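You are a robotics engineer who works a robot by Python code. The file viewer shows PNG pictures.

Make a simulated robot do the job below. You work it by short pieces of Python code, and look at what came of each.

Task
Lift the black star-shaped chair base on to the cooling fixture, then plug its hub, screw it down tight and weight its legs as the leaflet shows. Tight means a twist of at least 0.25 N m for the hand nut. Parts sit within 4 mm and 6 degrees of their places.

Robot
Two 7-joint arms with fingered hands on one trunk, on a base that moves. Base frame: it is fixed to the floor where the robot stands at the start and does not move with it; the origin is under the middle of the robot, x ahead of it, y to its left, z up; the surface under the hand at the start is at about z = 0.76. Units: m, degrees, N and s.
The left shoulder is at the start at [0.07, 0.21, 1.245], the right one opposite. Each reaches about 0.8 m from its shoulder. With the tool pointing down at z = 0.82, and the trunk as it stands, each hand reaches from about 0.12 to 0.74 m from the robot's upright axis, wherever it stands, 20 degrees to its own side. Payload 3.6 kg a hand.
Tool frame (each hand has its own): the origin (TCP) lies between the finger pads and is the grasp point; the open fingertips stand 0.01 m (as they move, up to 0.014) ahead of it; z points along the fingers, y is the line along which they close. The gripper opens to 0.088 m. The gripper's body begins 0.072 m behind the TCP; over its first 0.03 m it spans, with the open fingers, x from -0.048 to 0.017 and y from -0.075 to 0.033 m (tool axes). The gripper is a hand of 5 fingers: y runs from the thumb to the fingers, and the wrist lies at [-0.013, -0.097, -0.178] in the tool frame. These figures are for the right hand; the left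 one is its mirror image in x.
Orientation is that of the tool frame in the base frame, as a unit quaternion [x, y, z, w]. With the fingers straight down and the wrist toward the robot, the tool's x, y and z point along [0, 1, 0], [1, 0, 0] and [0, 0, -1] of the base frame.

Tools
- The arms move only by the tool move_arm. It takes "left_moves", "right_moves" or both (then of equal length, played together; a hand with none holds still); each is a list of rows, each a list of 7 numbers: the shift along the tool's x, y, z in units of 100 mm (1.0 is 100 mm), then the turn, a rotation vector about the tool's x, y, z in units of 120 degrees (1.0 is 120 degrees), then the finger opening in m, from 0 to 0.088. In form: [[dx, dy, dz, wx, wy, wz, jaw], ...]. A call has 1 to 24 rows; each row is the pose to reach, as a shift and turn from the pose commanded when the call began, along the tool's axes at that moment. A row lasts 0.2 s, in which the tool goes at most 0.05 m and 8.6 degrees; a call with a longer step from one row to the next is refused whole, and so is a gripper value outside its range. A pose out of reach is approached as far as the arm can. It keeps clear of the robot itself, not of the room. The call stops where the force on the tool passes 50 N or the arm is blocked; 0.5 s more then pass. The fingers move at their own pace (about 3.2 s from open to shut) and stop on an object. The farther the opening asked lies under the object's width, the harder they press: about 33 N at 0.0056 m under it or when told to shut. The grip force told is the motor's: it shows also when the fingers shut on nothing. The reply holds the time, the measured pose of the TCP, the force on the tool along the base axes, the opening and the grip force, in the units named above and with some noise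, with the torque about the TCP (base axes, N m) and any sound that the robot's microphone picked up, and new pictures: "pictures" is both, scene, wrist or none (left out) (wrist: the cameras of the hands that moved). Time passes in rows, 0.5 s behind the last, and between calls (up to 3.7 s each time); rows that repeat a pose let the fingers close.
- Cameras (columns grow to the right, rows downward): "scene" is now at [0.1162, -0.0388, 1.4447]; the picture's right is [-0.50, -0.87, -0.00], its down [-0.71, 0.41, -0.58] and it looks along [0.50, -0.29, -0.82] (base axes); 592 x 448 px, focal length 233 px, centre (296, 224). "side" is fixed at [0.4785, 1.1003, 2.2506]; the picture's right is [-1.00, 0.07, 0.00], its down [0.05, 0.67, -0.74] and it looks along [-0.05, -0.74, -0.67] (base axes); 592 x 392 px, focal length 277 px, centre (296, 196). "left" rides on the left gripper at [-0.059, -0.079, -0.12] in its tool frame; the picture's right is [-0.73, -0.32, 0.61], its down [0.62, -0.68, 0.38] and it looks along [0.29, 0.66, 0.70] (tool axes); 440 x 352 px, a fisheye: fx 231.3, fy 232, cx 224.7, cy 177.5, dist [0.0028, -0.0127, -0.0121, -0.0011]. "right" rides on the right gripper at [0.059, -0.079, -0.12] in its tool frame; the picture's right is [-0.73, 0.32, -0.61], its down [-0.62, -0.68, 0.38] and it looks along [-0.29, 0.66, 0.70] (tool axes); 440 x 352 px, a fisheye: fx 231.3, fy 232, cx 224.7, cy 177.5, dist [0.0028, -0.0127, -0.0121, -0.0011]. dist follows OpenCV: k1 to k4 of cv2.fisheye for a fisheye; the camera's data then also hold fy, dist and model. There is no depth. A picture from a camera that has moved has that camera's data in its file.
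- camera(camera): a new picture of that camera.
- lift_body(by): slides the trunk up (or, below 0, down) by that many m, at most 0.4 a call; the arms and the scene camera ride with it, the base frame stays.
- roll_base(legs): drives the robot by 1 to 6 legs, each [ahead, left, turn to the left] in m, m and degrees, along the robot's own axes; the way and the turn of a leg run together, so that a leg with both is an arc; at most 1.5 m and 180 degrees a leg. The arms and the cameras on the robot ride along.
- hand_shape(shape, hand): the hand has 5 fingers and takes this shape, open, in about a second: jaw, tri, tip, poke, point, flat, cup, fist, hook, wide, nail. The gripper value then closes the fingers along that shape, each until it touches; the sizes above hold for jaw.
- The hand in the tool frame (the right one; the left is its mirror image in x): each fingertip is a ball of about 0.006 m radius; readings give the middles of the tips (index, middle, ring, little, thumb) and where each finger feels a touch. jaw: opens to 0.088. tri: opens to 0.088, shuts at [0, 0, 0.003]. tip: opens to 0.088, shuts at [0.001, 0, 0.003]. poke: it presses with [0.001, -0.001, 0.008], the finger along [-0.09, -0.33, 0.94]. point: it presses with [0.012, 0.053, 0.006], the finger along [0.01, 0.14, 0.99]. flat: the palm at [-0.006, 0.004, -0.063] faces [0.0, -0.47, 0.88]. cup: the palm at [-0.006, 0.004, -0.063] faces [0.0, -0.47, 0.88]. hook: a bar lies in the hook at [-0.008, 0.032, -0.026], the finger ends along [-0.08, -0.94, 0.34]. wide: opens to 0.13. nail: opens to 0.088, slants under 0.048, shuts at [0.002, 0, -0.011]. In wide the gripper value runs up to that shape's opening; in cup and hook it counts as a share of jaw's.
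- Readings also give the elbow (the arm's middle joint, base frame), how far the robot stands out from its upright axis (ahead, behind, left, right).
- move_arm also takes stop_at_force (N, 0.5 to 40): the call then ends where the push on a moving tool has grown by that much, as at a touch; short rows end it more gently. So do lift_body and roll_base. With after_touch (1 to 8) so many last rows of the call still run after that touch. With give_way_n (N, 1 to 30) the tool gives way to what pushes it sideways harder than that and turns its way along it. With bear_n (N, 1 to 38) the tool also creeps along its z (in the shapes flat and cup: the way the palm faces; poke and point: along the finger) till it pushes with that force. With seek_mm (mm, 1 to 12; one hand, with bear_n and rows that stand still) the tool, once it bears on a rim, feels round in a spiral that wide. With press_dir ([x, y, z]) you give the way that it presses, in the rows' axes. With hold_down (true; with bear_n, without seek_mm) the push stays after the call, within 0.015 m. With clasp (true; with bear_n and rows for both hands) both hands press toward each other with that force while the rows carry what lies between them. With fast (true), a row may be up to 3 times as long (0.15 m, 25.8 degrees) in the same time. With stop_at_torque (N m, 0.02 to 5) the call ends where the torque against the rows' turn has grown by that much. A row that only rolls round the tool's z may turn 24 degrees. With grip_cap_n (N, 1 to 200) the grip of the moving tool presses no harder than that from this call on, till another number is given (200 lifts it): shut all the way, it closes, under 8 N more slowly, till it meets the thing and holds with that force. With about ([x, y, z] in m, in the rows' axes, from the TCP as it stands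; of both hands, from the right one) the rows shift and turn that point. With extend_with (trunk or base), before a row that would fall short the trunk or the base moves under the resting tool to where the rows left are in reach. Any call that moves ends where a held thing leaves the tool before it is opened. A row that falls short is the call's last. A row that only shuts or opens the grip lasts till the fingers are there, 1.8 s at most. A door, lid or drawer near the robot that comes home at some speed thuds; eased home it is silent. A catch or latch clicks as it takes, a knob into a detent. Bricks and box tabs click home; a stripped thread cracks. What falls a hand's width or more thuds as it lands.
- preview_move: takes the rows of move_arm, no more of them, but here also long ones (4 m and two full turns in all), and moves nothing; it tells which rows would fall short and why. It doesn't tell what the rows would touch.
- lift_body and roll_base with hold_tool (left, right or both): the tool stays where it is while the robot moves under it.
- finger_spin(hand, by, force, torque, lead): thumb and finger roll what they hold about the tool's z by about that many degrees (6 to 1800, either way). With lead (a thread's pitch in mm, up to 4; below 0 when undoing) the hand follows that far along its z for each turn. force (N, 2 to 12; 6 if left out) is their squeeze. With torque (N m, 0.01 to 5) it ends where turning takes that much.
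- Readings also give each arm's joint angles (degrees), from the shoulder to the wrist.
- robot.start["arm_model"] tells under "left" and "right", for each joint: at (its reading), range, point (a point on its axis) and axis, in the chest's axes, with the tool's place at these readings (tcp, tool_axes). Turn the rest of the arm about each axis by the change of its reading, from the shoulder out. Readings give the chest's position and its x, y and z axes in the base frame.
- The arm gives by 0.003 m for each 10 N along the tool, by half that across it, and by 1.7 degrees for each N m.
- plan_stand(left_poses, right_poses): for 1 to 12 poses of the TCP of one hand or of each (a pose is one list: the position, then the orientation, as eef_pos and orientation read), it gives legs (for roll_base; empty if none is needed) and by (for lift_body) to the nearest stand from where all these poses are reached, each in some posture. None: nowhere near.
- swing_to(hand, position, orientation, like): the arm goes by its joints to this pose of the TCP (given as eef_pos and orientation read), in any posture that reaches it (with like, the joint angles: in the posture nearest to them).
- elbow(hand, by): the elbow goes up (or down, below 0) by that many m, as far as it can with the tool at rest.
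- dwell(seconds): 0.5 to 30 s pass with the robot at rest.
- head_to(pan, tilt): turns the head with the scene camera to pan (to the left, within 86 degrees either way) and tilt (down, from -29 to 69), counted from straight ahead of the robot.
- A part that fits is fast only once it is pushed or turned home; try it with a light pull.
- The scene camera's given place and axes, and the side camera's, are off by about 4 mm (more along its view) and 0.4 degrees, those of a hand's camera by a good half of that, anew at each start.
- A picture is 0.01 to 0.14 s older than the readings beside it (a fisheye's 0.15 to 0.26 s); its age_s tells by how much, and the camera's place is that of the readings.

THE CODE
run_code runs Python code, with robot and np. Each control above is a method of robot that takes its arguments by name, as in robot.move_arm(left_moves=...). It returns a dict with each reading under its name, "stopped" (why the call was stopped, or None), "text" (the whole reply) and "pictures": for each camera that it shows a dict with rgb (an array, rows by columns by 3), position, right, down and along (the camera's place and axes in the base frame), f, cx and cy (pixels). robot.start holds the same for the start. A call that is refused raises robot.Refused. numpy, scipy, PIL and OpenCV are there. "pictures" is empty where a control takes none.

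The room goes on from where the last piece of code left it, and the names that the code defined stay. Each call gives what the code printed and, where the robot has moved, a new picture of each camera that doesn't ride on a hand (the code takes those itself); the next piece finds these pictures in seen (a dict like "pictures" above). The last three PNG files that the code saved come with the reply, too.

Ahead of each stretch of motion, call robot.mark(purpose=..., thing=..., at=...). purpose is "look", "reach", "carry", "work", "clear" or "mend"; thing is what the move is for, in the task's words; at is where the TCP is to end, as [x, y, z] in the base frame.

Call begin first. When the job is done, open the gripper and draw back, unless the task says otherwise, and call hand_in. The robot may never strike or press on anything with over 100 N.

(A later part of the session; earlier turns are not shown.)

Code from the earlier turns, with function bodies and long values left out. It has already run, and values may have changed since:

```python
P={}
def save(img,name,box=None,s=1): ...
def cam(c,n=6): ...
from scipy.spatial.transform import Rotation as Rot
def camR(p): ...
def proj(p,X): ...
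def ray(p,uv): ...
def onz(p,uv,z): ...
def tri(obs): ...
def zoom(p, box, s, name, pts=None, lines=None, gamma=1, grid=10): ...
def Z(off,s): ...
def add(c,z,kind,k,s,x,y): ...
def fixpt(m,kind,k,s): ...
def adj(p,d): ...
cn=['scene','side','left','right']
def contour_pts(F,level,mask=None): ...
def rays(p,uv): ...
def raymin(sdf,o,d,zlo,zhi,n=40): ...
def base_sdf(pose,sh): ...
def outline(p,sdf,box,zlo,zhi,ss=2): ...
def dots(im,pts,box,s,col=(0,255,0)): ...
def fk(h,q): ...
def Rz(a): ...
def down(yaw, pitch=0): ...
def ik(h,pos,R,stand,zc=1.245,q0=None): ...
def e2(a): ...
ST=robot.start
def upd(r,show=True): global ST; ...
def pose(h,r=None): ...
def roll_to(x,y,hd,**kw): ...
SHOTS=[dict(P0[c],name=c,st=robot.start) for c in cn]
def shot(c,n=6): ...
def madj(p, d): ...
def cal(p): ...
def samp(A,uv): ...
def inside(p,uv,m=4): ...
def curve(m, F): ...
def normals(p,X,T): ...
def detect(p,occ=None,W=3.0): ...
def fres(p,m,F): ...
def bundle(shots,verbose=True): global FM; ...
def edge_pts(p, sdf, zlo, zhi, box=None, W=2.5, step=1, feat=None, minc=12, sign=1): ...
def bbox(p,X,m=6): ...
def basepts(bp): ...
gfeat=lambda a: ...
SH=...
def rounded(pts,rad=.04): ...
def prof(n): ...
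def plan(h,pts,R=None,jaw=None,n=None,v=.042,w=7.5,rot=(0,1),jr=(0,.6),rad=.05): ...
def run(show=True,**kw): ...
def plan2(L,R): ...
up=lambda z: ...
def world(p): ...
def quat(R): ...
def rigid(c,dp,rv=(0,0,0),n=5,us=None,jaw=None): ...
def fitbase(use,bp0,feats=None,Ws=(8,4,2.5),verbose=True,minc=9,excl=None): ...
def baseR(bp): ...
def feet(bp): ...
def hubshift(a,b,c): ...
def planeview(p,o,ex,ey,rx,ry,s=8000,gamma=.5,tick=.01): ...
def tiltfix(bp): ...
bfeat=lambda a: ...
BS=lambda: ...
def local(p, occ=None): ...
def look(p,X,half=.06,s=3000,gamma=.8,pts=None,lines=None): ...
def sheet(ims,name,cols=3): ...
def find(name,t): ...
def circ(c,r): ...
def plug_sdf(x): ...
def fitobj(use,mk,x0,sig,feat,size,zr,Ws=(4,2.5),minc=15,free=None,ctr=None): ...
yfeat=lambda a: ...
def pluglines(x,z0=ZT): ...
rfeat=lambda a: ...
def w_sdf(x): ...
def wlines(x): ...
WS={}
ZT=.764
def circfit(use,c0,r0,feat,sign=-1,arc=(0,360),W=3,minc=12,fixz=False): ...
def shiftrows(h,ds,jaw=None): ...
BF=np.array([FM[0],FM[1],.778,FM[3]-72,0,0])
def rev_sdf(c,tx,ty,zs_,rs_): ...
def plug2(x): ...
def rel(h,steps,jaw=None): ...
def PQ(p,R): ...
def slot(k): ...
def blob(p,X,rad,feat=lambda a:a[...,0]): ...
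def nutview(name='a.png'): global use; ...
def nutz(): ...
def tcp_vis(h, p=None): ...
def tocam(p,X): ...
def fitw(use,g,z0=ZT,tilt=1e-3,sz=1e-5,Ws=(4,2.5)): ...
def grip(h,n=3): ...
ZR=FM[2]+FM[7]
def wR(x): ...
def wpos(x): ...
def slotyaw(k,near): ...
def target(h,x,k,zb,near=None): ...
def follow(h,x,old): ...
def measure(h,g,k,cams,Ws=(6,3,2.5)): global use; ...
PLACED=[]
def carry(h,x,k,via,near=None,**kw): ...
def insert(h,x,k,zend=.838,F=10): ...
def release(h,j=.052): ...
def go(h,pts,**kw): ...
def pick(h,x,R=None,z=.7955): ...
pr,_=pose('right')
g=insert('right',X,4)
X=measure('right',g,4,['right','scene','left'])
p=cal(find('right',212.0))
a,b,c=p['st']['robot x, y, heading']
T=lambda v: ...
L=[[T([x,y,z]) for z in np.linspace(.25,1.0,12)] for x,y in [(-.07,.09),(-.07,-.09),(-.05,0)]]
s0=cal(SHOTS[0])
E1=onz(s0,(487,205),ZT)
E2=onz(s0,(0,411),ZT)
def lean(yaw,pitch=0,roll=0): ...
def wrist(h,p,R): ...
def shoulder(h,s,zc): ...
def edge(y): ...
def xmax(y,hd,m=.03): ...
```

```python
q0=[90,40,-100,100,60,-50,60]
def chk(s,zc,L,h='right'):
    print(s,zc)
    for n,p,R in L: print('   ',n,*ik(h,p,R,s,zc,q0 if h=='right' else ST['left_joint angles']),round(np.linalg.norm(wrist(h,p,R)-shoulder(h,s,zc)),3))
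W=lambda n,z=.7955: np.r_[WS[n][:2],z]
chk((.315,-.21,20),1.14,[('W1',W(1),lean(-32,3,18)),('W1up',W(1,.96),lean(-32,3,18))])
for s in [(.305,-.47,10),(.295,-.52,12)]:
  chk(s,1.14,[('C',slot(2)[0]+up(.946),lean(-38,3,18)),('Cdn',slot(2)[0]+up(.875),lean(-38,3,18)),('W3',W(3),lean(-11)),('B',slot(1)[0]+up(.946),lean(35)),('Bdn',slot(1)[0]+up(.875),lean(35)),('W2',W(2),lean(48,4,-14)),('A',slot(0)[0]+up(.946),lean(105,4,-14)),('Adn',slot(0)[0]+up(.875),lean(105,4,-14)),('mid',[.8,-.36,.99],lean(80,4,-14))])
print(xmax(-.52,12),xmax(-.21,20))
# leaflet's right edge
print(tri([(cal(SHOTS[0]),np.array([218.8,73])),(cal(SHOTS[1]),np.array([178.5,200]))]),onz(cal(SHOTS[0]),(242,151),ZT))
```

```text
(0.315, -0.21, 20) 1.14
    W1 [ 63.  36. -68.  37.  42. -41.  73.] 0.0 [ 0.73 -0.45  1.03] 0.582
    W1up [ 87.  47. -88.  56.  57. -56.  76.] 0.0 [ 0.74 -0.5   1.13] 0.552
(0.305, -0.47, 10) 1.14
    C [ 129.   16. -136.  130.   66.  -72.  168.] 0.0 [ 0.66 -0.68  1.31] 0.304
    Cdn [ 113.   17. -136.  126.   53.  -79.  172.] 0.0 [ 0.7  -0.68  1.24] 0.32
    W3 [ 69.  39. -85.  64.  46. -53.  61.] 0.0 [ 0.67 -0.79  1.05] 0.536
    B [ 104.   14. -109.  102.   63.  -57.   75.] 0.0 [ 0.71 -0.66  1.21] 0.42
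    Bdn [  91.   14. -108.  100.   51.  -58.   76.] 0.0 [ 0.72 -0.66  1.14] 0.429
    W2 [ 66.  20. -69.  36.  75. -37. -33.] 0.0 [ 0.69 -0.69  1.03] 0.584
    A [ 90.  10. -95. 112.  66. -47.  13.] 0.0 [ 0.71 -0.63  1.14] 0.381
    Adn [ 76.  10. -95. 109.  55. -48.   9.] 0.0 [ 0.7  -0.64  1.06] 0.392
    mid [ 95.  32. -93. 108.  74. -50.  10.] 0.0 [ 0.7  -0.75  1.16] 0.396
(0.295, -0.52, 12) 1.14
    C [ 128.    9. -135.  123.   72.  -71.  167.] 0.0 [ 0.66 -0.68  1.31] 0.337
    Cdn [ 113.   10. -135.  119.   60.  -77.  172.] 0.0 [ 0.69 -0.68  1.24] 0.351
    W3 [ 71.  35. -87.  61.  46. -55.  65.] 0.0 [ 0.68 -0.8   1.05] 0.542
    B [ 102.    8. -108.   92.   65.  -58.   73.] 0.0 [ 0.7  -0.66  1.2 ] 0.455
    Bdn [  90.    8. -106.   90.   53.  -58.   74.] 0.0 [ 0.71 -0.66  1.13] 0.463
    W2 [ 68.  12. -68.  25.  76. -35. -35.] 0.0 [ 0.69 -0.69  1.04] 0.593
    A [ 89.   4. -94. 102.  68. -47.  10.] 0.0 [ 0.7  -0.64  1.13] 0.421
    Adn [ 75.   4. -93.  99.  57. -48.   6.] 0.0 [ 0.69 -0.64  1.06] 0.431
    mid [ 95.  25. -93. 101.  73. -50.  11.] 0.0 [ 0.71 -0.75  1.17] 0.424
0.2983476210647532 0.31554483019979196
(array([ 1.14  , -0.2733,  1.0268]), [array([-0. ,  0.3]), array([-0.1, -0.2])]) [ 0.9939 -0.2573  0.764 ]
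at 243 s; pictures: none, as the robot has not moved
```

```python
for s in [(.31,-.44,10),(.318,-.42,6),(.2,-.45,5),(.25,-.45,0)]:
  chk(s,1.14,[('W1B',slot(1)[0]+up(.946),lean(35,3,18)),('W1Bdn',slot(1)[0]+up(.875),lean(35,3,18)),('W3',W(3),lean(-11)),('C',slot(2)[0]+up(.96),lean(-37)),('Cdn',slot(2)[0]+up(.872),lean(-37)),('W2',W(2),lean(48,5,-15)),('A',slot(0)[0]+up(.946),lean(105,5,-15))])
```

```text
(0.31, -0.44, 10) 1.14
    W1B [ 88.  31. -94. 110.  58. -51.  71.] 0.0 [ 0.71 -0.72  1.13] 0.388
    W1Bdn [ 74.  31. -90. 107.  47. -50.  68.] 0.0 [ 0.7  -0.72  1.06] 0.401
    W3 [ 68.  43. -83.  65.  47. -52.  59.] 0.0 [ 0.67 -0.78  1.05] 0.531
    C [ 135.   14. -139.  123.   88.  -69.  142.] 0.0 [ 0.65 -0.65  1.34] 0.333
    Cdn [ 119.   12. -141.  121.   74.  -71.  152.] 0.0 [ 0.69 -0.63  1.27] 0.345
    W2 [ 63.  26. -66.  44.  72. -37. -31.] 0.0 [ 0.69 -0.7   1.02] 0.573
    A [ 89.  16. -95. 120.  62. -47.  16.] 0.0 [ 0.72 -0.63  1.14] 0.35
(0.318, -0.42, 6) 1.14
    W1B [ 88.  30. -94. 110.  59. -50.  68.] 0.0 [ 0.7  -0.72  1.13] 0.387
    W1Bdn [ 73.  29. -90. 107.  48. -50.  65.] 0.0 [ 0.69 -0.72  1.06] 0.399
    W3 [ 67.  39. -82.  63.  47. -51.  55.] 0.0 [ 0.66 -0.77  1.05] 0.537
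    C [ 135.   13. -138.  124.   86.  -68.  141.] 0.0 [ 0.64 -0.65  1.34] 0.33
    Cdn [ 119.   12. -140.  121.   72.  -70.  151.] 0.0 [ 0.69 -0.63  1.27] 0.342
    W2 [ 65.  22. -69.  41.  78. -36. -36.] 0.0 [ 0.69 -0.68  1.03] 0.578
    A [ 89.  14. -95. 121.  63. -47.  14.] 0.0 [ 0.71 -0.64  1.13] 0.343
(0.2, -0.45, 5) 1.14
    W1B [ 83.  15. -86.  75.  76. -48.  38.] 0.0 [ 0.59 -0.68  1.11] 0.509
    W1Bdn [ 73.  14. -82.  71.  68. -45.  34.] 0.0 [ 0.58 -0.67  1.05] 0.518
    W3 [ 75.  10. -97.  11.  79. -35.  28.] 50.1 [ 0.58 -0.65  1.06] 0.653
    C [ 122.   10. -134.   93.   87.  -70.  120.] 0.0 [ 0.56 -0.66  1.28] 0.451
    Cdn [ 108.   10. -133.   90.   75.  -70.  127.] 0.0 [ 0.58 -0.66  1.22] 0.46
    W2 [ 74.   6. -91.  11. 115. -27. -58.] 90.0 [ 0.58 -0.63  1.05] 0.696
    A [ 84.  10. -89.  94.  84. -46. -20.] 0.0 [ 0.59 -0.65  1.11] 0.451
(0.25, -0.45, 0) 1.14
    W1B [ 85.  12. -89.  83.  71. -48.  47.] 0.0 [ 0.62 -0.7   1.11] 0.483
    W1Bdn [ 73.  11. -86.  80.  62. -46.  44.] 0.0 [ 0.61 -0.69  1.05] 0.494
    W3 [ 74.   5. -94.  11.  75. -38.  28.] 22.1 [ 0.61 -0.65  1.06] 0.622
    C [ 125.    4. -132.  100.   89.  -69.  126.] 0.0 [ 0.58 -0.66  1.3 ] 0.427
    Cdn [ 111.    3. -133.   97.   76.  -70.  133.] 0.0 [ 0.61 -0.65  1.23] 0.436
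    W2 [  75.   -0. -106.   11.  129.  -28.  -59.] 62.2 [ 0.61 -0.63  1.05] 0.666
    A [ 85.   4. -91.  99.  78. -46. -11.] 0.0 [ 0.62 -0.65  1.12] 0.432
at 243 s; pictures: none, as the robot has not moved
```

```python
pr,_=pose('right')
release('right')
G1=W(1); R1=lean(WS[1][2]-90+4,3,18)
robot.mark(purpose='reach',thing='leg weight',at=G1.tolist())
go('right',[pr+up(.10),[.74,-.64,1.03]],R=Rz(-5)@lean(-20,3,18),rot=(.2,1),rad=.04)
roll_to(.312,-.21,20,stop_at_force=15)
upd(robot.lift_body(by=1.14-ST['chest position'][2]))
for c in cn: P[c]=shot(c)
zoom(cal(P['side']),(230,110,380,300),5,'a.png',gamma=.6,grid=50)
zoom(cal(P['right']),(0,0,440,352),2,'b.png',grid=50,gamma=.8,lines=wlines(WS[1]))
print(np.linalg.norm(wrist('right',G1,R1)-shoulder('right',ST['robot x, y, heading'],ST['chest position'][2])),ST['right_elbow'])
```

```text
t 244.9 stopped None base [0.1503, -0.5288, 9.8] chest [0.1525, -0.527, 1.1836]
  left [ 0.5626 -0.0992  0.9983] ypr [-20.2   -0.19  -0.13] F [0.1, 0.6, 0.2] T [0.01, -0.03, -0.03] open 0.0619 0.0
  right [ 0.5118 -0.3701  0.8758] ypr [ 0.37 -1.95  1.94] F [0.3, -0.1, -0.2] T [-0.03, -0.01, 0.01] open 0.0519 0.0
  {'left_mean force': [-0.07, 0.05, 0.05], 'right_mean force': [0.52, -0.28, -0.63], "right joints allow a turn about the tool's z of": [30.0, -220.0]}
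13
t 248.2 stopped None base [0.1503, -0.5288, 9.8] chest [0.1543, -0.5287, 1.1827]
  left [ 0.5627 -0.0995  0.9984] ypr [-20.2   -0.19  -0.13] F [-0.1, -0.7, -0.9] T [0.02, 0.03, 0.0] open 0.0619 0.0
  right [ 0.7408 -0.6405  1.0318] ypr [-25.13  -3.02  18.01] F [0.2, -0.3, 0.4] T [0.02, -0.01, 0.02] open 0.0519 0.0
  {"right joints allow a turn about the tool's z of": [90.0, -60.0]}
[121.8, 48.9, -127.3, 116.6, 56.7, -64.1, 118.3]
t 255.7 stopped None base [0.311, -0.2141, 20.3] chest [0.3137, -0.2108, 1.1836]
  left [0.636  0.2872 0.9982] ypr [-9.66 -0.25 -0.06] F [-1.4, 0.2, 0.3] T [0.0, -0.01, -0.02] open 0.0619 0.1
  right [ 0.9102 -0.2111  1.0324] ypr [-14.56  -3.06  18.04] F [0.2, 0.7, 0.4] T [0.02, -0.01, -0.01] open 0.0519 0.1
t 256.8 stopped None base [0.3109, -0.2143, 20.3] chest [0.3129, -0.2099, 1.1399]
  left [0.6352 0.2871 0.9548] ypr [-9.66 -0.25 -0.06] F [-0.9, 0.3, -0.6] T [0.01, 0.01, 0.01] open 0.0619 0.0
  right [ 0.9098 -0.2127  0.9896] ypr [-14.49  -3.14  18.11] F [0.0, -0.6, 0.3] T [0.0, 0.01, 0.01] open 0.0519 0.1
0.5850098287125249 [0.7098, -0.5192, 1.2415]
at 257 s; pictures: scene, side, a.png, b.png
```

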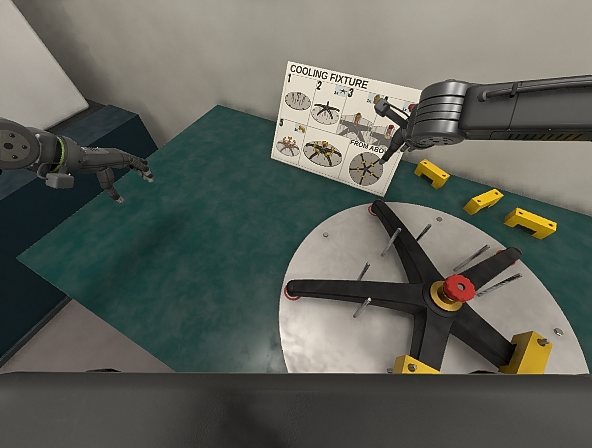

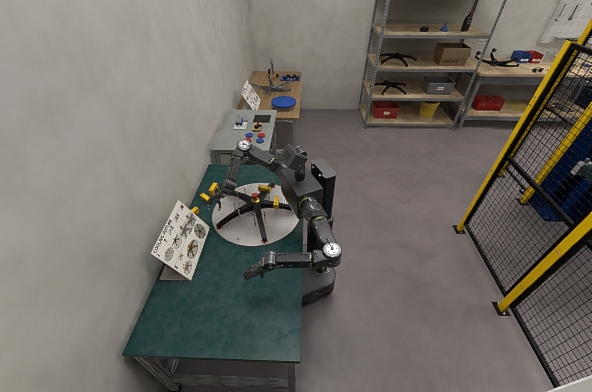

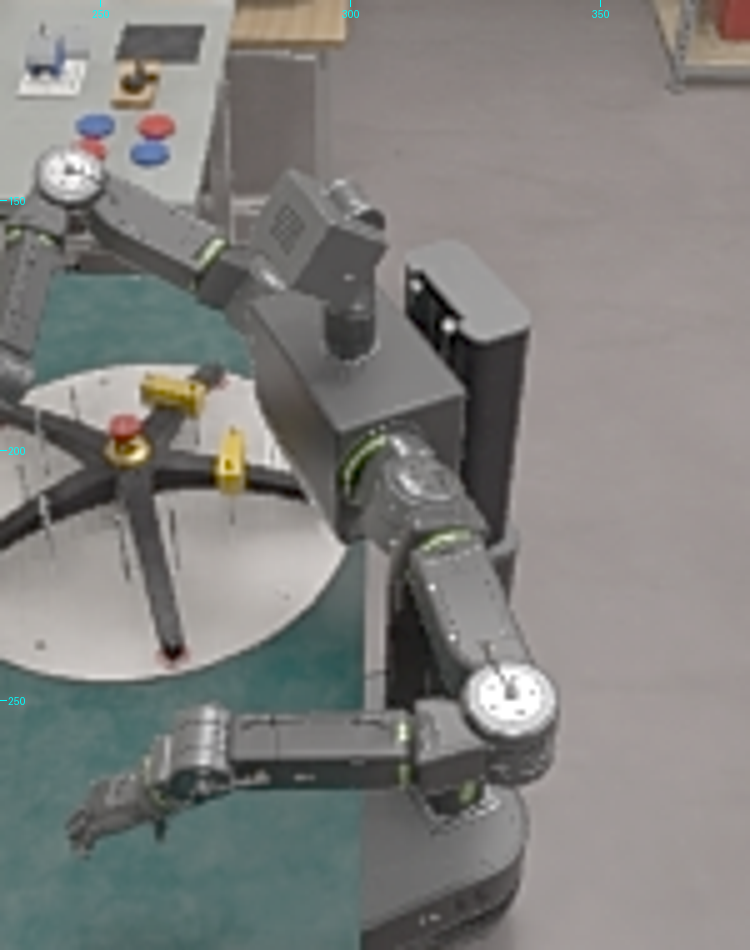

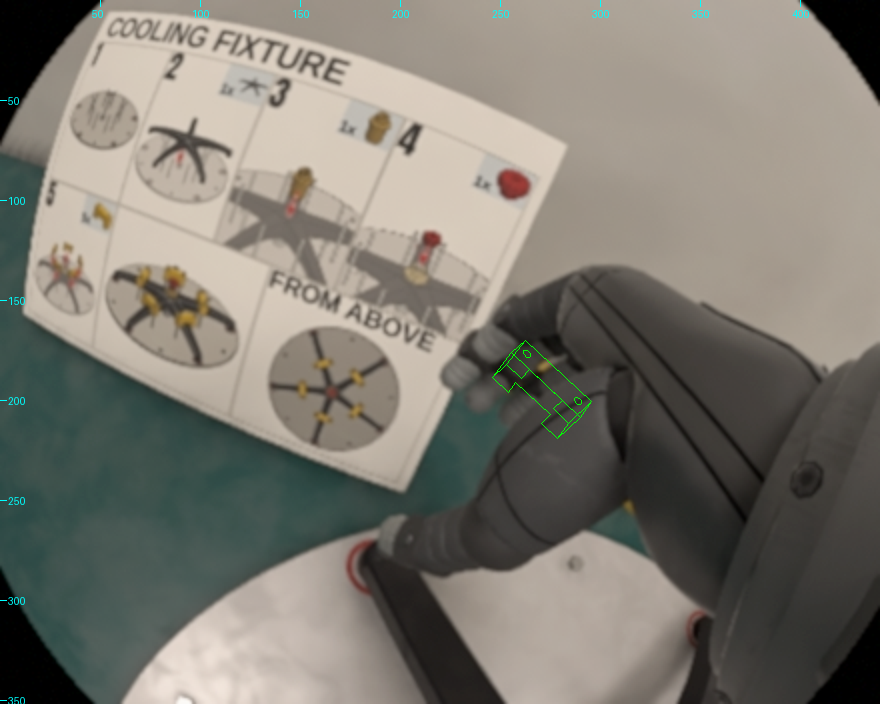

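```python
WS[1]=fitw([local(P['scene'],base_sdf(BF,SH))],WS[1])
G1=W(1,.798)
go('right',[[.98,-.385,.96],G1+[-.015,-.004,.095],G1+up(.047)],R=R1,rot=(0,.7),rad=.06,v=.036)
print(ST['right_elbow'])
P['right']=shot('right'); p=cal(P['right'])
X=fitw([p],WS[1])
zoom(p,(0,0,440,352),2,'a.png',grid=50,gamma=.8,lines=wlines(X))
print(robot.preview_move(right_moves=plan('right',[np.r_[X[:2],.798]],v=.018))['text'])
```

```text
scene 69 [-0.0005  0.0004  0.0004 -0.0118 -0.0012 -0.0122]
[ 1.1314 -0.3867 54.595   0.764   0.     -0.    ] res 0.06 [140]
13
t 260.5 stopped None base [0.3109, -0.2142, 20.3] chest [0.3134, -0.2101, 1.1398]
  left [0.6351 0.2863 0.9558] ypr [-9.66 -0.25 -0.06] F [0.3, -0.2, 0.5] T [-0.02, -0.01, -0.02] open 0.0619 0.0
  right [ 1.1287 -0.3861  0.8439] ypr [-31.75  -3.1   18.06] F [0.3, -0.2, 0.3] T [-0.02, 0.01, 0.01] open 0.0519 0.0
  {"right joints allow a turn about the tool's z of": [30.0, -20.0]}
[87.1, 41.9, -118.2, 48.8, 67.4, -35.8, 89.3]
[0.7421, -0.472, 1.1126]
[ 1.1312 -0.3873 55.0335  0.764   0.      0.    ] res 0.14 [226]
every row is in reach
right fingertips at the last pose, as now bent (base frame): [[1.163, -0.4, 0.798], [1.156, -0.411, 0.794], [1.15, -0.423, 0.793], [1.143, -0.436, 0.799], [1.106, -0.369, 0.793]]
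at 260 s; pictures: scene, side, a.png
```

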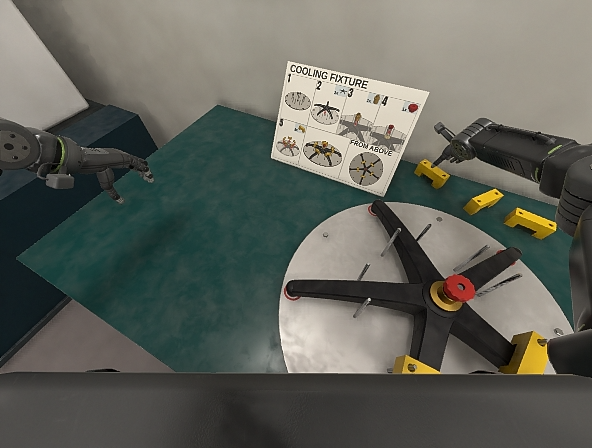

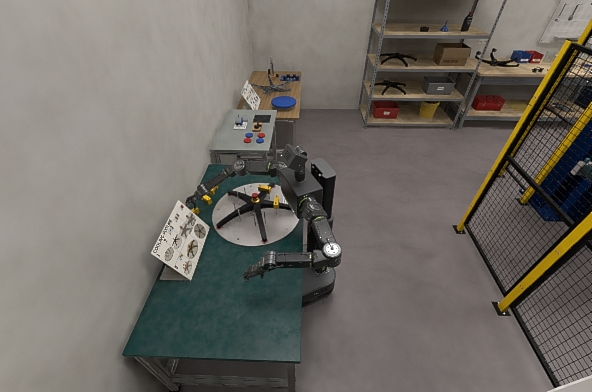

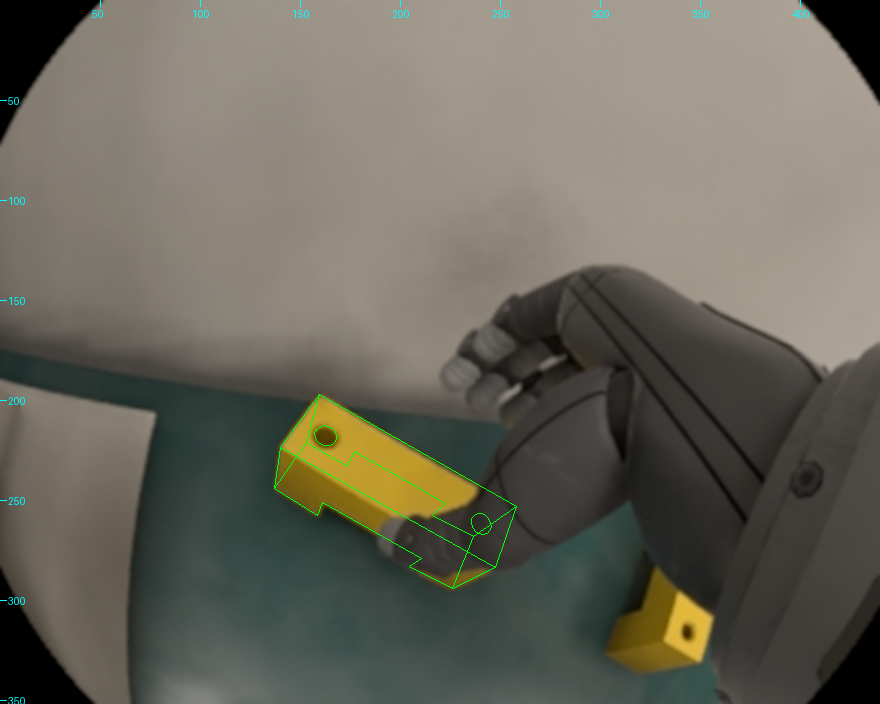

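```python
X=pick('right',X,z=.798)
old=pose('right'); pr=old[0]
tp,tR=target('right',X,1,ZR+.011,near=120)
robot.mark(purpose='carry',thing='leg weight',at=(tp-up(.068)).tolist())
rows=shiftrows('right',[up(.003)])+plan('right',[pr+[-.005,-.003,.07],[1.0,-.395,.95],tp+[.04,-.012,.035]],R=tR,rot=(.25,1),v=.036,rad=.06)
t=robot.preview_move(right_moves=[[float(v) for v in r] for r in rows])['text']; assert 'fall short' not in t,t
run(right_moves=rows); print(ST['right_joint angles'],ST['right_elbow'])
assert ST['right_contact_force'][2]<-5
roll_to(.305,-.45,10,hold_tool='right'); print(ST['right_joint angles'],ST['right_elbow'])
g=follow('right',X,old)
X=measure('right',g,1,['right','scene','left'])
```

```text
t 261.7 stopped None base [0.3109, -0.2142, 20.3] chest [0.3134, -0.21, 1.1398]
  left [0.635  0.2863 0.9558] ypr [-9.73 -0.25 -0.06] F [-0.2, 0.1, -0.6] T [-0.03, -0.01, 0.03] open 0.0619 0.0
  right [ 1.1315 -0.3882  0.7972] ypr [-31.75  -3.1   18.06] F [0.0, 0.3, 1.1] T [0.01, -0.01, 0.0] open 0.0519 0.1
  {"right joints allow a turn about the tool's z of": [20.0, -20.0]}
t 263.8 stopped None base [0.3109, -0.2143, 20.3] chest [0.3132, -0.211, 1.1387]
  left [0.6356 0.286  0.9564] ypr [-9.73 -0.16  0.01] F [-0.1, 0.7, 0.2] T [-0.01, -0.01, 0.05] open 0.0619 0.1
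  right [ 1.1313 -0.3903  0.7977] ypr [-32.05  -2.99  17.96] F [-0.6, -3.2, -0.8] T [-0.02, 0.09, -0.13] open 0.0177 32.9
  {'left_mean force': [-0.01, -0.03, 0.14], 'right_mean force': [0.42, -0.73, 0.14], 'right_touch': [[0.0147, 0.0136, 0.0032], [-0.0089, 0.0119, 0.0031], [-0.0221, 0.0116, -0.0001], [-0.0333, 0.0108, -0.0091], [0.0023, -0.0162, 0.0028]], "right joints allow a turn about the tool's z of": [20.0, -20.0]}
[ 1.1319 -0.3895 54.3718  0.764   0.     -0.    ] res 0.08 [272]
in hand [-0.0094 -0.0016  0.0323]
t 267.3 stopped None base [0.3109, -0.2142, 20.3] chest [0.3132, -0.2111, 1.1388]
  left [0.6361 0.2863 0.956 ] ypr [-9.66 -0.09 -0.07] F [-0.2, -0.5, 0.5] T [0.02, 0.0, 0.01] open 0.0619 0.1
  right [ 0.8357 -0.325   0.9821] ypr [33.57 -3.17 17.76] F [-1.8, 0.0, -8.5] T [-0.01, -0.05, -0.02] open 0.0175 33.1
  {'right_touch': [[0.0058, 0.0162, 0.0037], [-0.0086, 0.0125, 0.0032], [-0.0229, 0.0109, -0.0005], [-0.0346, 0.0091, -0.0109], [0.0006, -0.0167, 0.0019]], "right joints allow a turn about the tool's z of": [100.0, -90.0]}
[116.0, 89.0, -115.5, 123.2, 90.4, -46.6, 26.6] [0.5877, -0.663, 1.1416]
t 272.5 stopped None base [0.3053, -0.4512, 10.2] chest [0.3072, -0.4483, 1.1379]
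  left [ 0.7151 -0.0183  0.9554] ypr [-20.2   -0.06  -0.32] F [0.0, 0.2, -0.8] T [-0.01, 0.0, 0.0] open 0.0619 0.2
  right [ 0.8356 -0.329   0.9834] ypr [33.23 -3.01 17.96] F [0.2, 0.9, -7.4] T [0.0, -0.02, 0.02] open 0.0174 32.5
  {'right_touch': [[0.0066, 0.0156, 0.003], [-0.0101, 0.0131, 0.003], [-0.0227, 0.0116, -0.0002], [-0.0346, 0.0101, -0.01], [-0.0013, -0.0159, 0.0018]]}
[107.8, 28.0, -111.4, 102.1, 74.3, -37.5, 68.8] [0.6976, -0.7165, 1.2133]
right 23 [-0.0016  0.0003  0.0008 -0.0274  0.0227  0.0691]
scene 70 [-0.     -0.      0.0006 -0.0099  0.0236  0.009 ]
left 27 [ 0.0007 -0.0005  0.0002 -0.0981 -0.0623  0.0043]
[  0.8343  -0.3294 116.8952   0.9471  -0.8352   0.5237] res 0.12 [256, 154, 0]
offset [ 42.3588 -15.662   45.4981] yaw -2.74 tilt [-0.8352  0.5237]
at 273 s; pictures: scene, side, b.png, a.png
```

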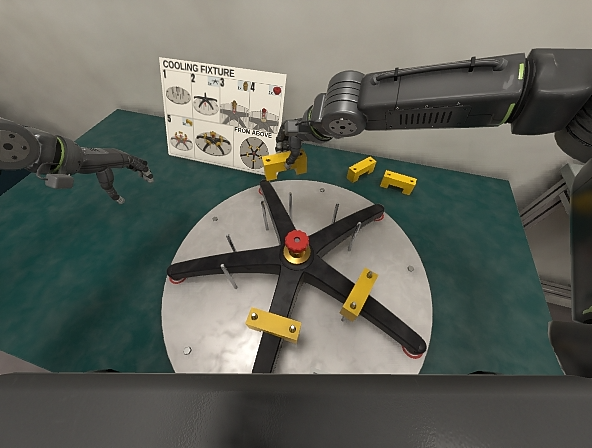

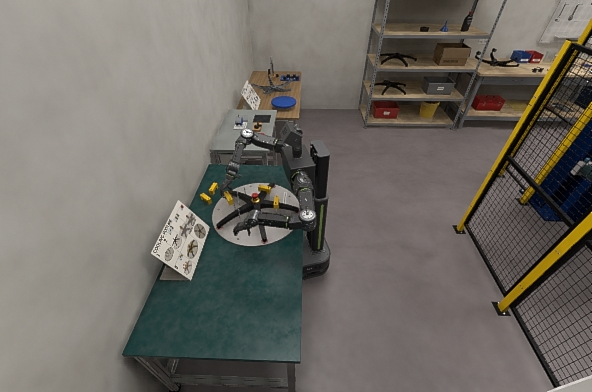

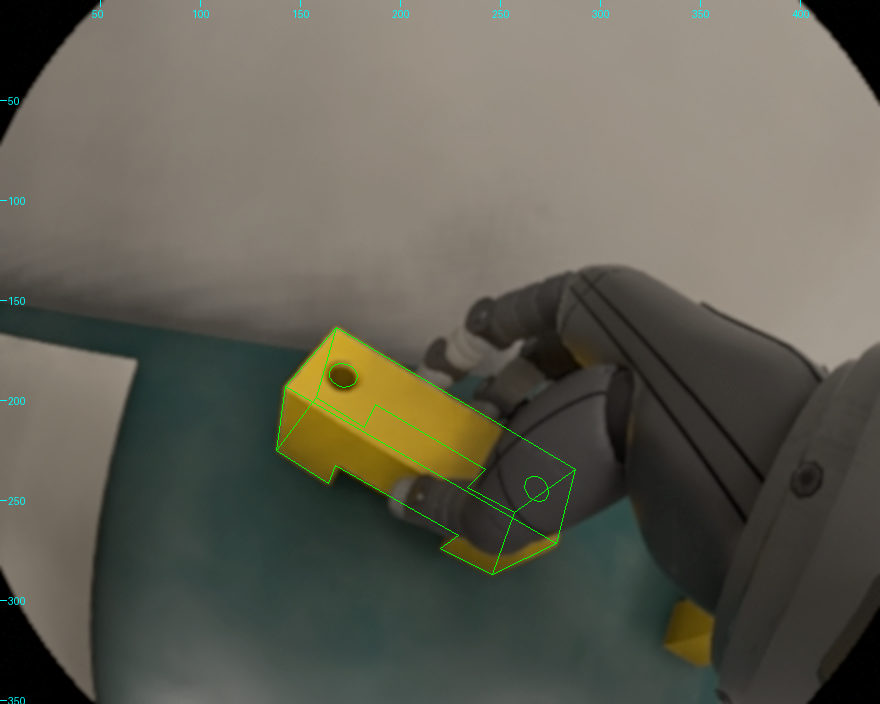

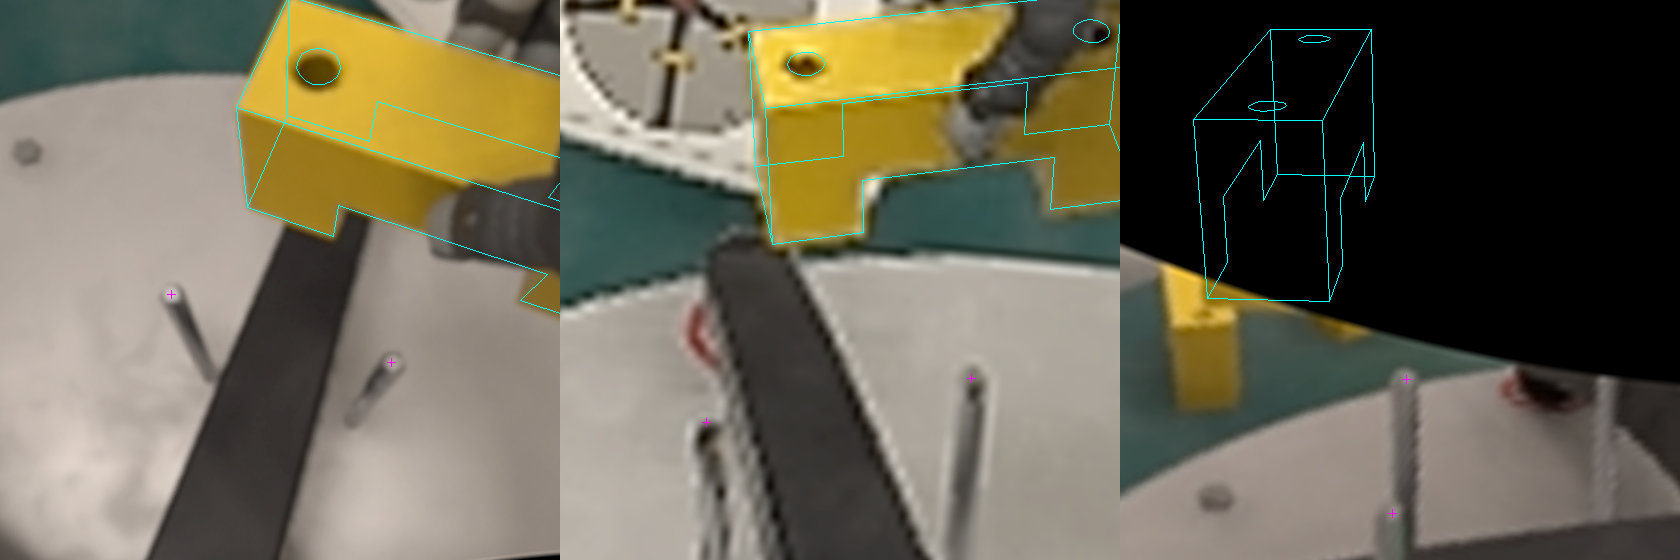

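```python
def ok_hover(x,k): 
    d=wpos(x)-slot(k)[0]-up(ZR); return np.linalg.norm(d[:2])<.008 and d[2]>.005 and abs(x[9:]).max()<4.5 and abs(x[2]-slotyaw(k,x[2]))<5
old=pose('right'); tp,tR=target('right',X,1,ZR+.011)
go('right',[tp+[.005,-.002,.016],tp],R=tR,v=.02)
X=measure('right',follow('right',X,old),1,['right','scene','left'])
assert ok_hover(X,1)
g=insert('right',X,1)
X=measure('right',g,1,['right','scene','left'])
```

```text
4
t 274.5 stopped None base [0.3054, -0.4511, 10.2] chest [0.3089, -0.4457, 1.1401]
  left [ 0.7153 -0.0166  0.9564] ypr [-20.2   -0.22  -0.29] F [-0.6, -0.7, -0.2] T [0.04, 0.01, -0.01] open 0.0619 0.1
  right [ 0.7936 -0.3141  0.9477] ypr [35.99 -3.81 18.47] F [-0.3, 0.1, -6.4] T [0.02, -0.01, 0.02] open 0.0174 33.7
  {'right_touch': [[0.0057, 0.0151, 0.0029], [-0.0091, 0.0127, 0.0034], [-0.0228, 0.0108, -0.0004], [-0.0353, 0.0105, -0.0098], [-0.0007, -0.016, 0.0011]], "right joints allow a turn about the tool's z of": [120.0, -20.0]}
[102.8, 27.6, -111.0, 109.0, 60.3, -38.1, 79.9]
right 21 [-0.0011  0.0008  0.0001 -0.0431 -0.0127  0.0735]
scene 66 [-0.     -0.      0.0005 -0.0059  0.0227 -0.004 ]
left 19 [ 0.     -0.0003 -0.0002 -0.0127  0.0151 -0.0142]
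[  0.7926  -0.3136 119.3581   0.911   -0.37     0.8303] res 0.14 [255, 142, 95]
offset [0.6112 0.2081 9.3566] yaw -0.27 tilt [-0.37    0.8303]
t 278.9 stopped stopped in row 11 (right hand): the force on the tool changed by as much as was asked; the commanded pose now lies on the row's line, as far along as the tool got base [0.3053, -0.4511, 10.2] chest [0.3079, -0.4458, 1.1376]
  left [ 0.7154 -0.0162  0.9561] ypr [-20.2   -0.22  -0.29] F [-0.3, -0.4, -0.4] T [-0.01, -0.01, 0.0] open 0.0619 0.0
  right [ 0.7929 -0.315   0.8801] ypr [36.56 -4.98 17.83] F [1.7, 3.7, -4.7] T [0.06, 0.0, 0.11] open 0.0177 32.7
  {'right_touch': [[0.0063, 0.0147, 0.0033], [-0.0076, 0.0133, 0.0039], [-0.0217, 0.0118, 0.0002], [-0.0352, 0.01, -0.0102], [0.0004, -0.0159, 0.0017]], "right joints allow a turn about the tool's z of": [130.0, -120.0], 'stopped in row 11 (right hand)': "the force on the tool changed by as much as was asked; the commanded pose now lies on the row's line, as far along as the tool got"}
right 16 [-0.0003  0.0002  0.0002  0.0252  0.0469 -0.0045]
scene 57 [-0.0002 -0.0002  0.0005  0.0104  0.0308 -0.0179]
left 18 [ 0.0002 -0.0005 -0.0003 -0.0165  0.0192 -0.0181]
[  0.7937  -0.3142 120.2788   0.8437   0.9223  -1.2789] res 0.14 [246, 114, 178]
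offset [  1.7303  -0.4144 -57.8983] yaw 0.65 tilt [ 0.9223 -1.2789]
at 279 s; pictures: scene, side, a.png
```

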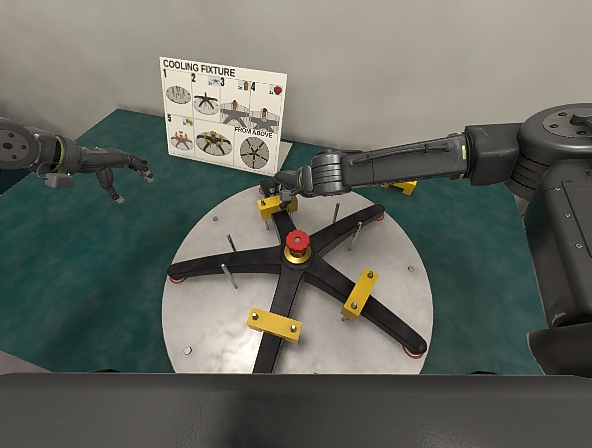

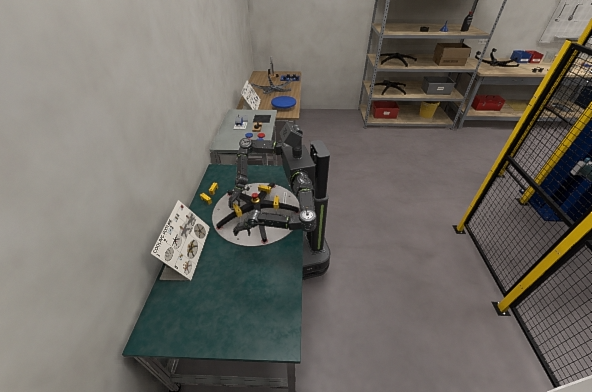

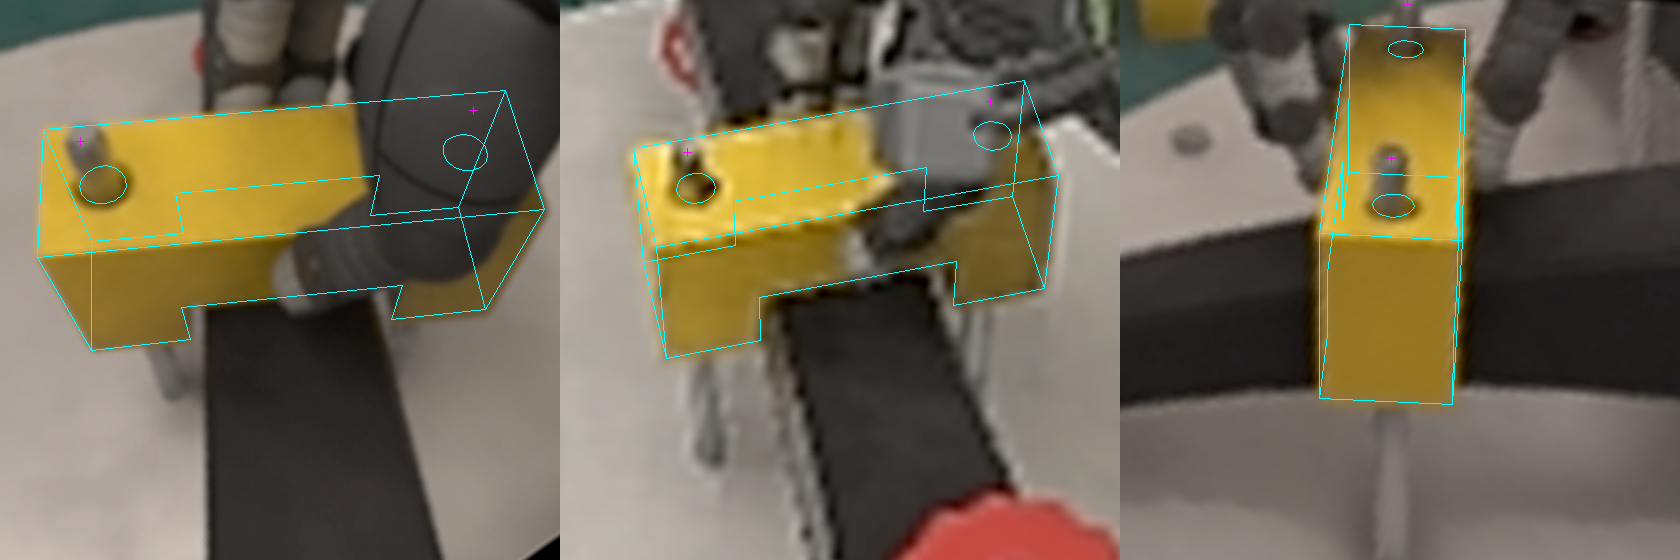

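```python
PLACED.append(X); pr,_=pose('right')
release('right')
G3=W(3)
robot.mark(purpose='reach',thing='leg weight',at=G3.tolist())
go('right',[pr+up(.085),G3+[-.03,.06,.14],G3+up(.05)],R=down(WS[3][2]-90+4.5),rot=(.15,.9),rad=.045)
P['right']=shot('right'); p=cal(P['right'])
X=fitw([p],WS[3])
zoom(p,(0,0,440,352),2,'a.png',grid=50,gamma=.8,lines=wlines(X))
print(ST['right_elbow'])
print(robot.preview_move(right_moves=plan('right',[G3+up(.13),slot(2)[0]+up(.965),slot(2)[0]+up(.87)],R=down(-36),rot=(.2,.7)))['text'])
```

```text
t 281.7 stopped None base [0.3054, -0.4511, 10.2] chest [0.3066, -0.4464, 1.1376]
  left [ 0.7149 -0.0167  0.9565] ypr [-20.2   -0.22  -0.29] F [-0.1, -0.1, -0.9] T [-0.02, 0.02, 0.02] open 0.0619 0.1
  right [ 0.7924 -0.3146  0.8806] ypr [36.56 -4.98 17.83] F [-0.2, 0.5, -0.3] T [-0.01, -0.01, 0.0] open 0.0506 0.1
  {'left_mean force': [0.24, 0.06, -0.02], 'right_mean force': [0.29, 0.3, -1.54], "right joints allow a turn about the tool's z of": [130.0, -120.0]}
14
t 285.7 stopped None base [0.3053, -0.4511, 10.2] chest [0.307, -0.447, 1.1392]
  left [ 0.7148 -0.0182  0.9558] ypr [-20.2   -0.22  -0.29] F [0.1, -0.4, 0.2] T [0.01, 0.02, 0.03] open 0.0619 0.1
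  right [ 1.0142 -0.6565  0.8419] ypr [-10.62   0.41   0.04] F [1.2, 0.5, -1.4] T [0.01, -0.03, 0.05] open 0.0507 0.1
  {"right joints allow a turn about the tool's z of": [70.0, -20.0]}
[94.3, 41.8, -121.5, 71.7, 64.3, -43.8, 70.3]
[ 1.0186 -0.6568 75.5621  0.764  -0.      0.    ] res 0.06 [292]
[0.6812, -0.7817, 1.1446]
every row is in reach
right fingertips at the last pose, as now bent (base frame): [[0.802, -0.506, 0.867], [0.794, -0.517, 0.867], [0.785, -0.529, 0.87], [0.779, -0.54, 0.88], [0.746, -0.472, 0.868]]
at 286 s; pictures: scene, side, a.png
```

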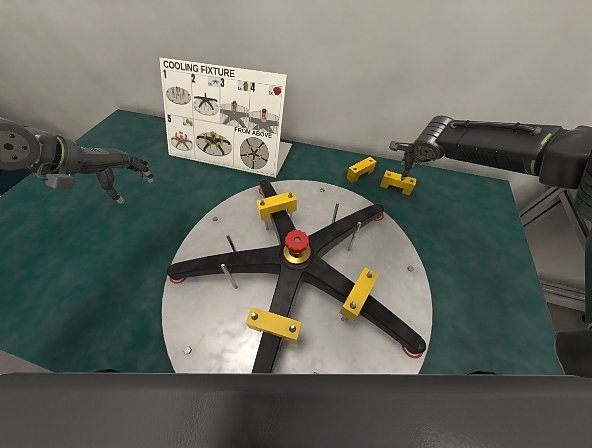

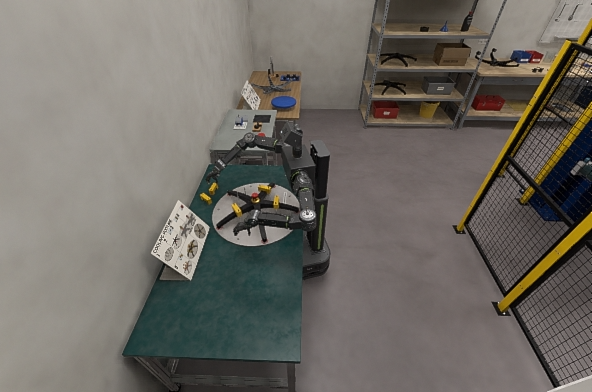

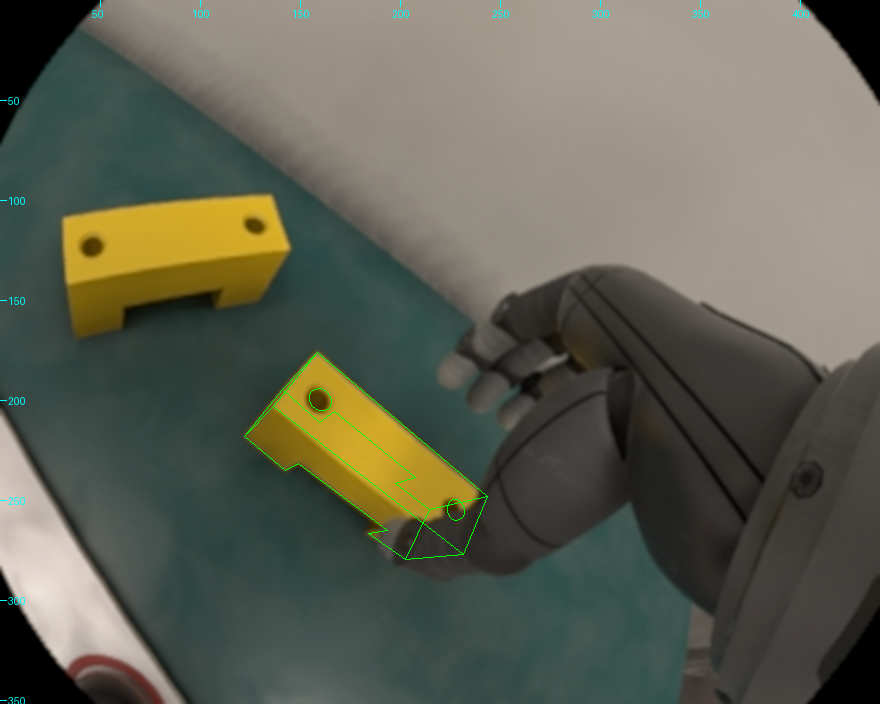

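```python
WS[2]=fitw([p],WS[2])
X=pick('right',X)
pr,_=pose('right')
g=carry('right',X,2,[pr+up(.08),[.92,-.59,.962],slot(2)[0]+[.015,-.01,.964]],near=48,rot=(.2,.9),v=.036,rad=.06)
X=measure('right',g,2,['right','scene','left'])
```

```text
[  1.0598  -0.5402 -44.9584   0.764    0.       0.    ] res 0.11 [389]
t 286.8 stopped None base [0.3054, -0.4511, 10.2] chest [0.3072, -0.447, 1.1392]
  left [ 0.7149 -0.0182  0.9558] ypr [-20.2   -0.22  -0.29] F [-0.3, -0.1, 0.1] T [-0.02, 0.01, 0.02] open 0.0619 0.0
  right [ 1.0212 -0.6586  0.7964] ypr [-10.55   0.41   0.04] F [-0.6, 0.5, 0.8] T [-0.01, -0.01, -0.01] open 0.0507 0.1
  {"right joints allow a turn about the tool's z of": [60.0, -20.0]}
t 289.0 stopped None base [0.3054, -0.4511, 10.2] chest [0.3072, -0.4469, 1.1393]
  left [ 0.7148 -0.0181  0.9557] ypr [-20.2   -0.22  -0.29] F [-0.8, 0.1, 0.2] T [-0.04, -0.02, -0.03] open 0.0619 0.0
  right [ 1.0209 -0.6586  0.7964] ypr [-10.3    0.31  -0.19] F [1.2, -0.6, 1.4] T [0.02, 0.02, 0.18] open 0.0202 33.0
  {'left_mean force': [-0.17, -0.05, 0.1], 'right_mean force': [0.65, -0.06, 0.16], 'right_touch': [[0.0035, 0.0142, 0.0027], [-0.0091, 0.0134, 0.0027], [-0.0233, 0.0113, 0.0005], [-0.036, 0.0111, -0.0103], [-0.0002, -0.0159, 0.0016]], "right joints allow a turn about the tool's z of": [60.0, -20.0]}
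[ 1.0185 -0.6583 75.3433  0.764   0.      0.    ] res 0.11 [285]
in hand [-0.     -0.0022  0.0324]
15
t 292.5 stopped None base [0.3054, -0.4511, 10.2] chest [0.3074, -0.4469, 1.1384]
  left [ 0.7149 -0.0178  0.9556] ypr [-20.2   -0.22  -0.29] F [-0.2, 0.2, 0.4] T [0.02, -0.03, 0.01] open 0.0619 0.1
  right [ 0.7745 -0.4896  0.9459] ypr [-38.3    0.36   0.05] F [0.7, 0.1, -7.0] T [-0.02, -0.02, 0.0] open 0.0179 32.6
  {'right_touch': [[0.0037, 0.0134, 0.0028], [-0.0089, 0.013, 0.0027], [-0.0231, 0.0109, 0.001], [-0.0356, 0.0103, -0.0101], [0.0003, -0.0158, 0.0025]], "right joints allow a turn about the tool's z of": [60.0, -90.0]}
[129.6, 15.5, -135.2, 121.4, 85.1, -73.8, 143.7]
right 21 [ 0.0008  0.0003 -0.0005  0.0414 -0.0503  0.0185]
scene 61 [-0.0001 -0.0001  0.0005  0.0116  0.0055 -0.0265]
left 23 [ 0.0002 -0.0004 -0.0003 -0.007   0.0116 -0.01  ]
[ 0.7715 -0.4899 44.6253  0.9121 -0.3663  1.6547] res 0.09 [285, 144, 0]
offset [-0.8561 -0.7093 10.4562] yaw -3.01 tilt [-0.3663  1.6547]
at 293 s; pictures: scene, side, b.png, a.png
```

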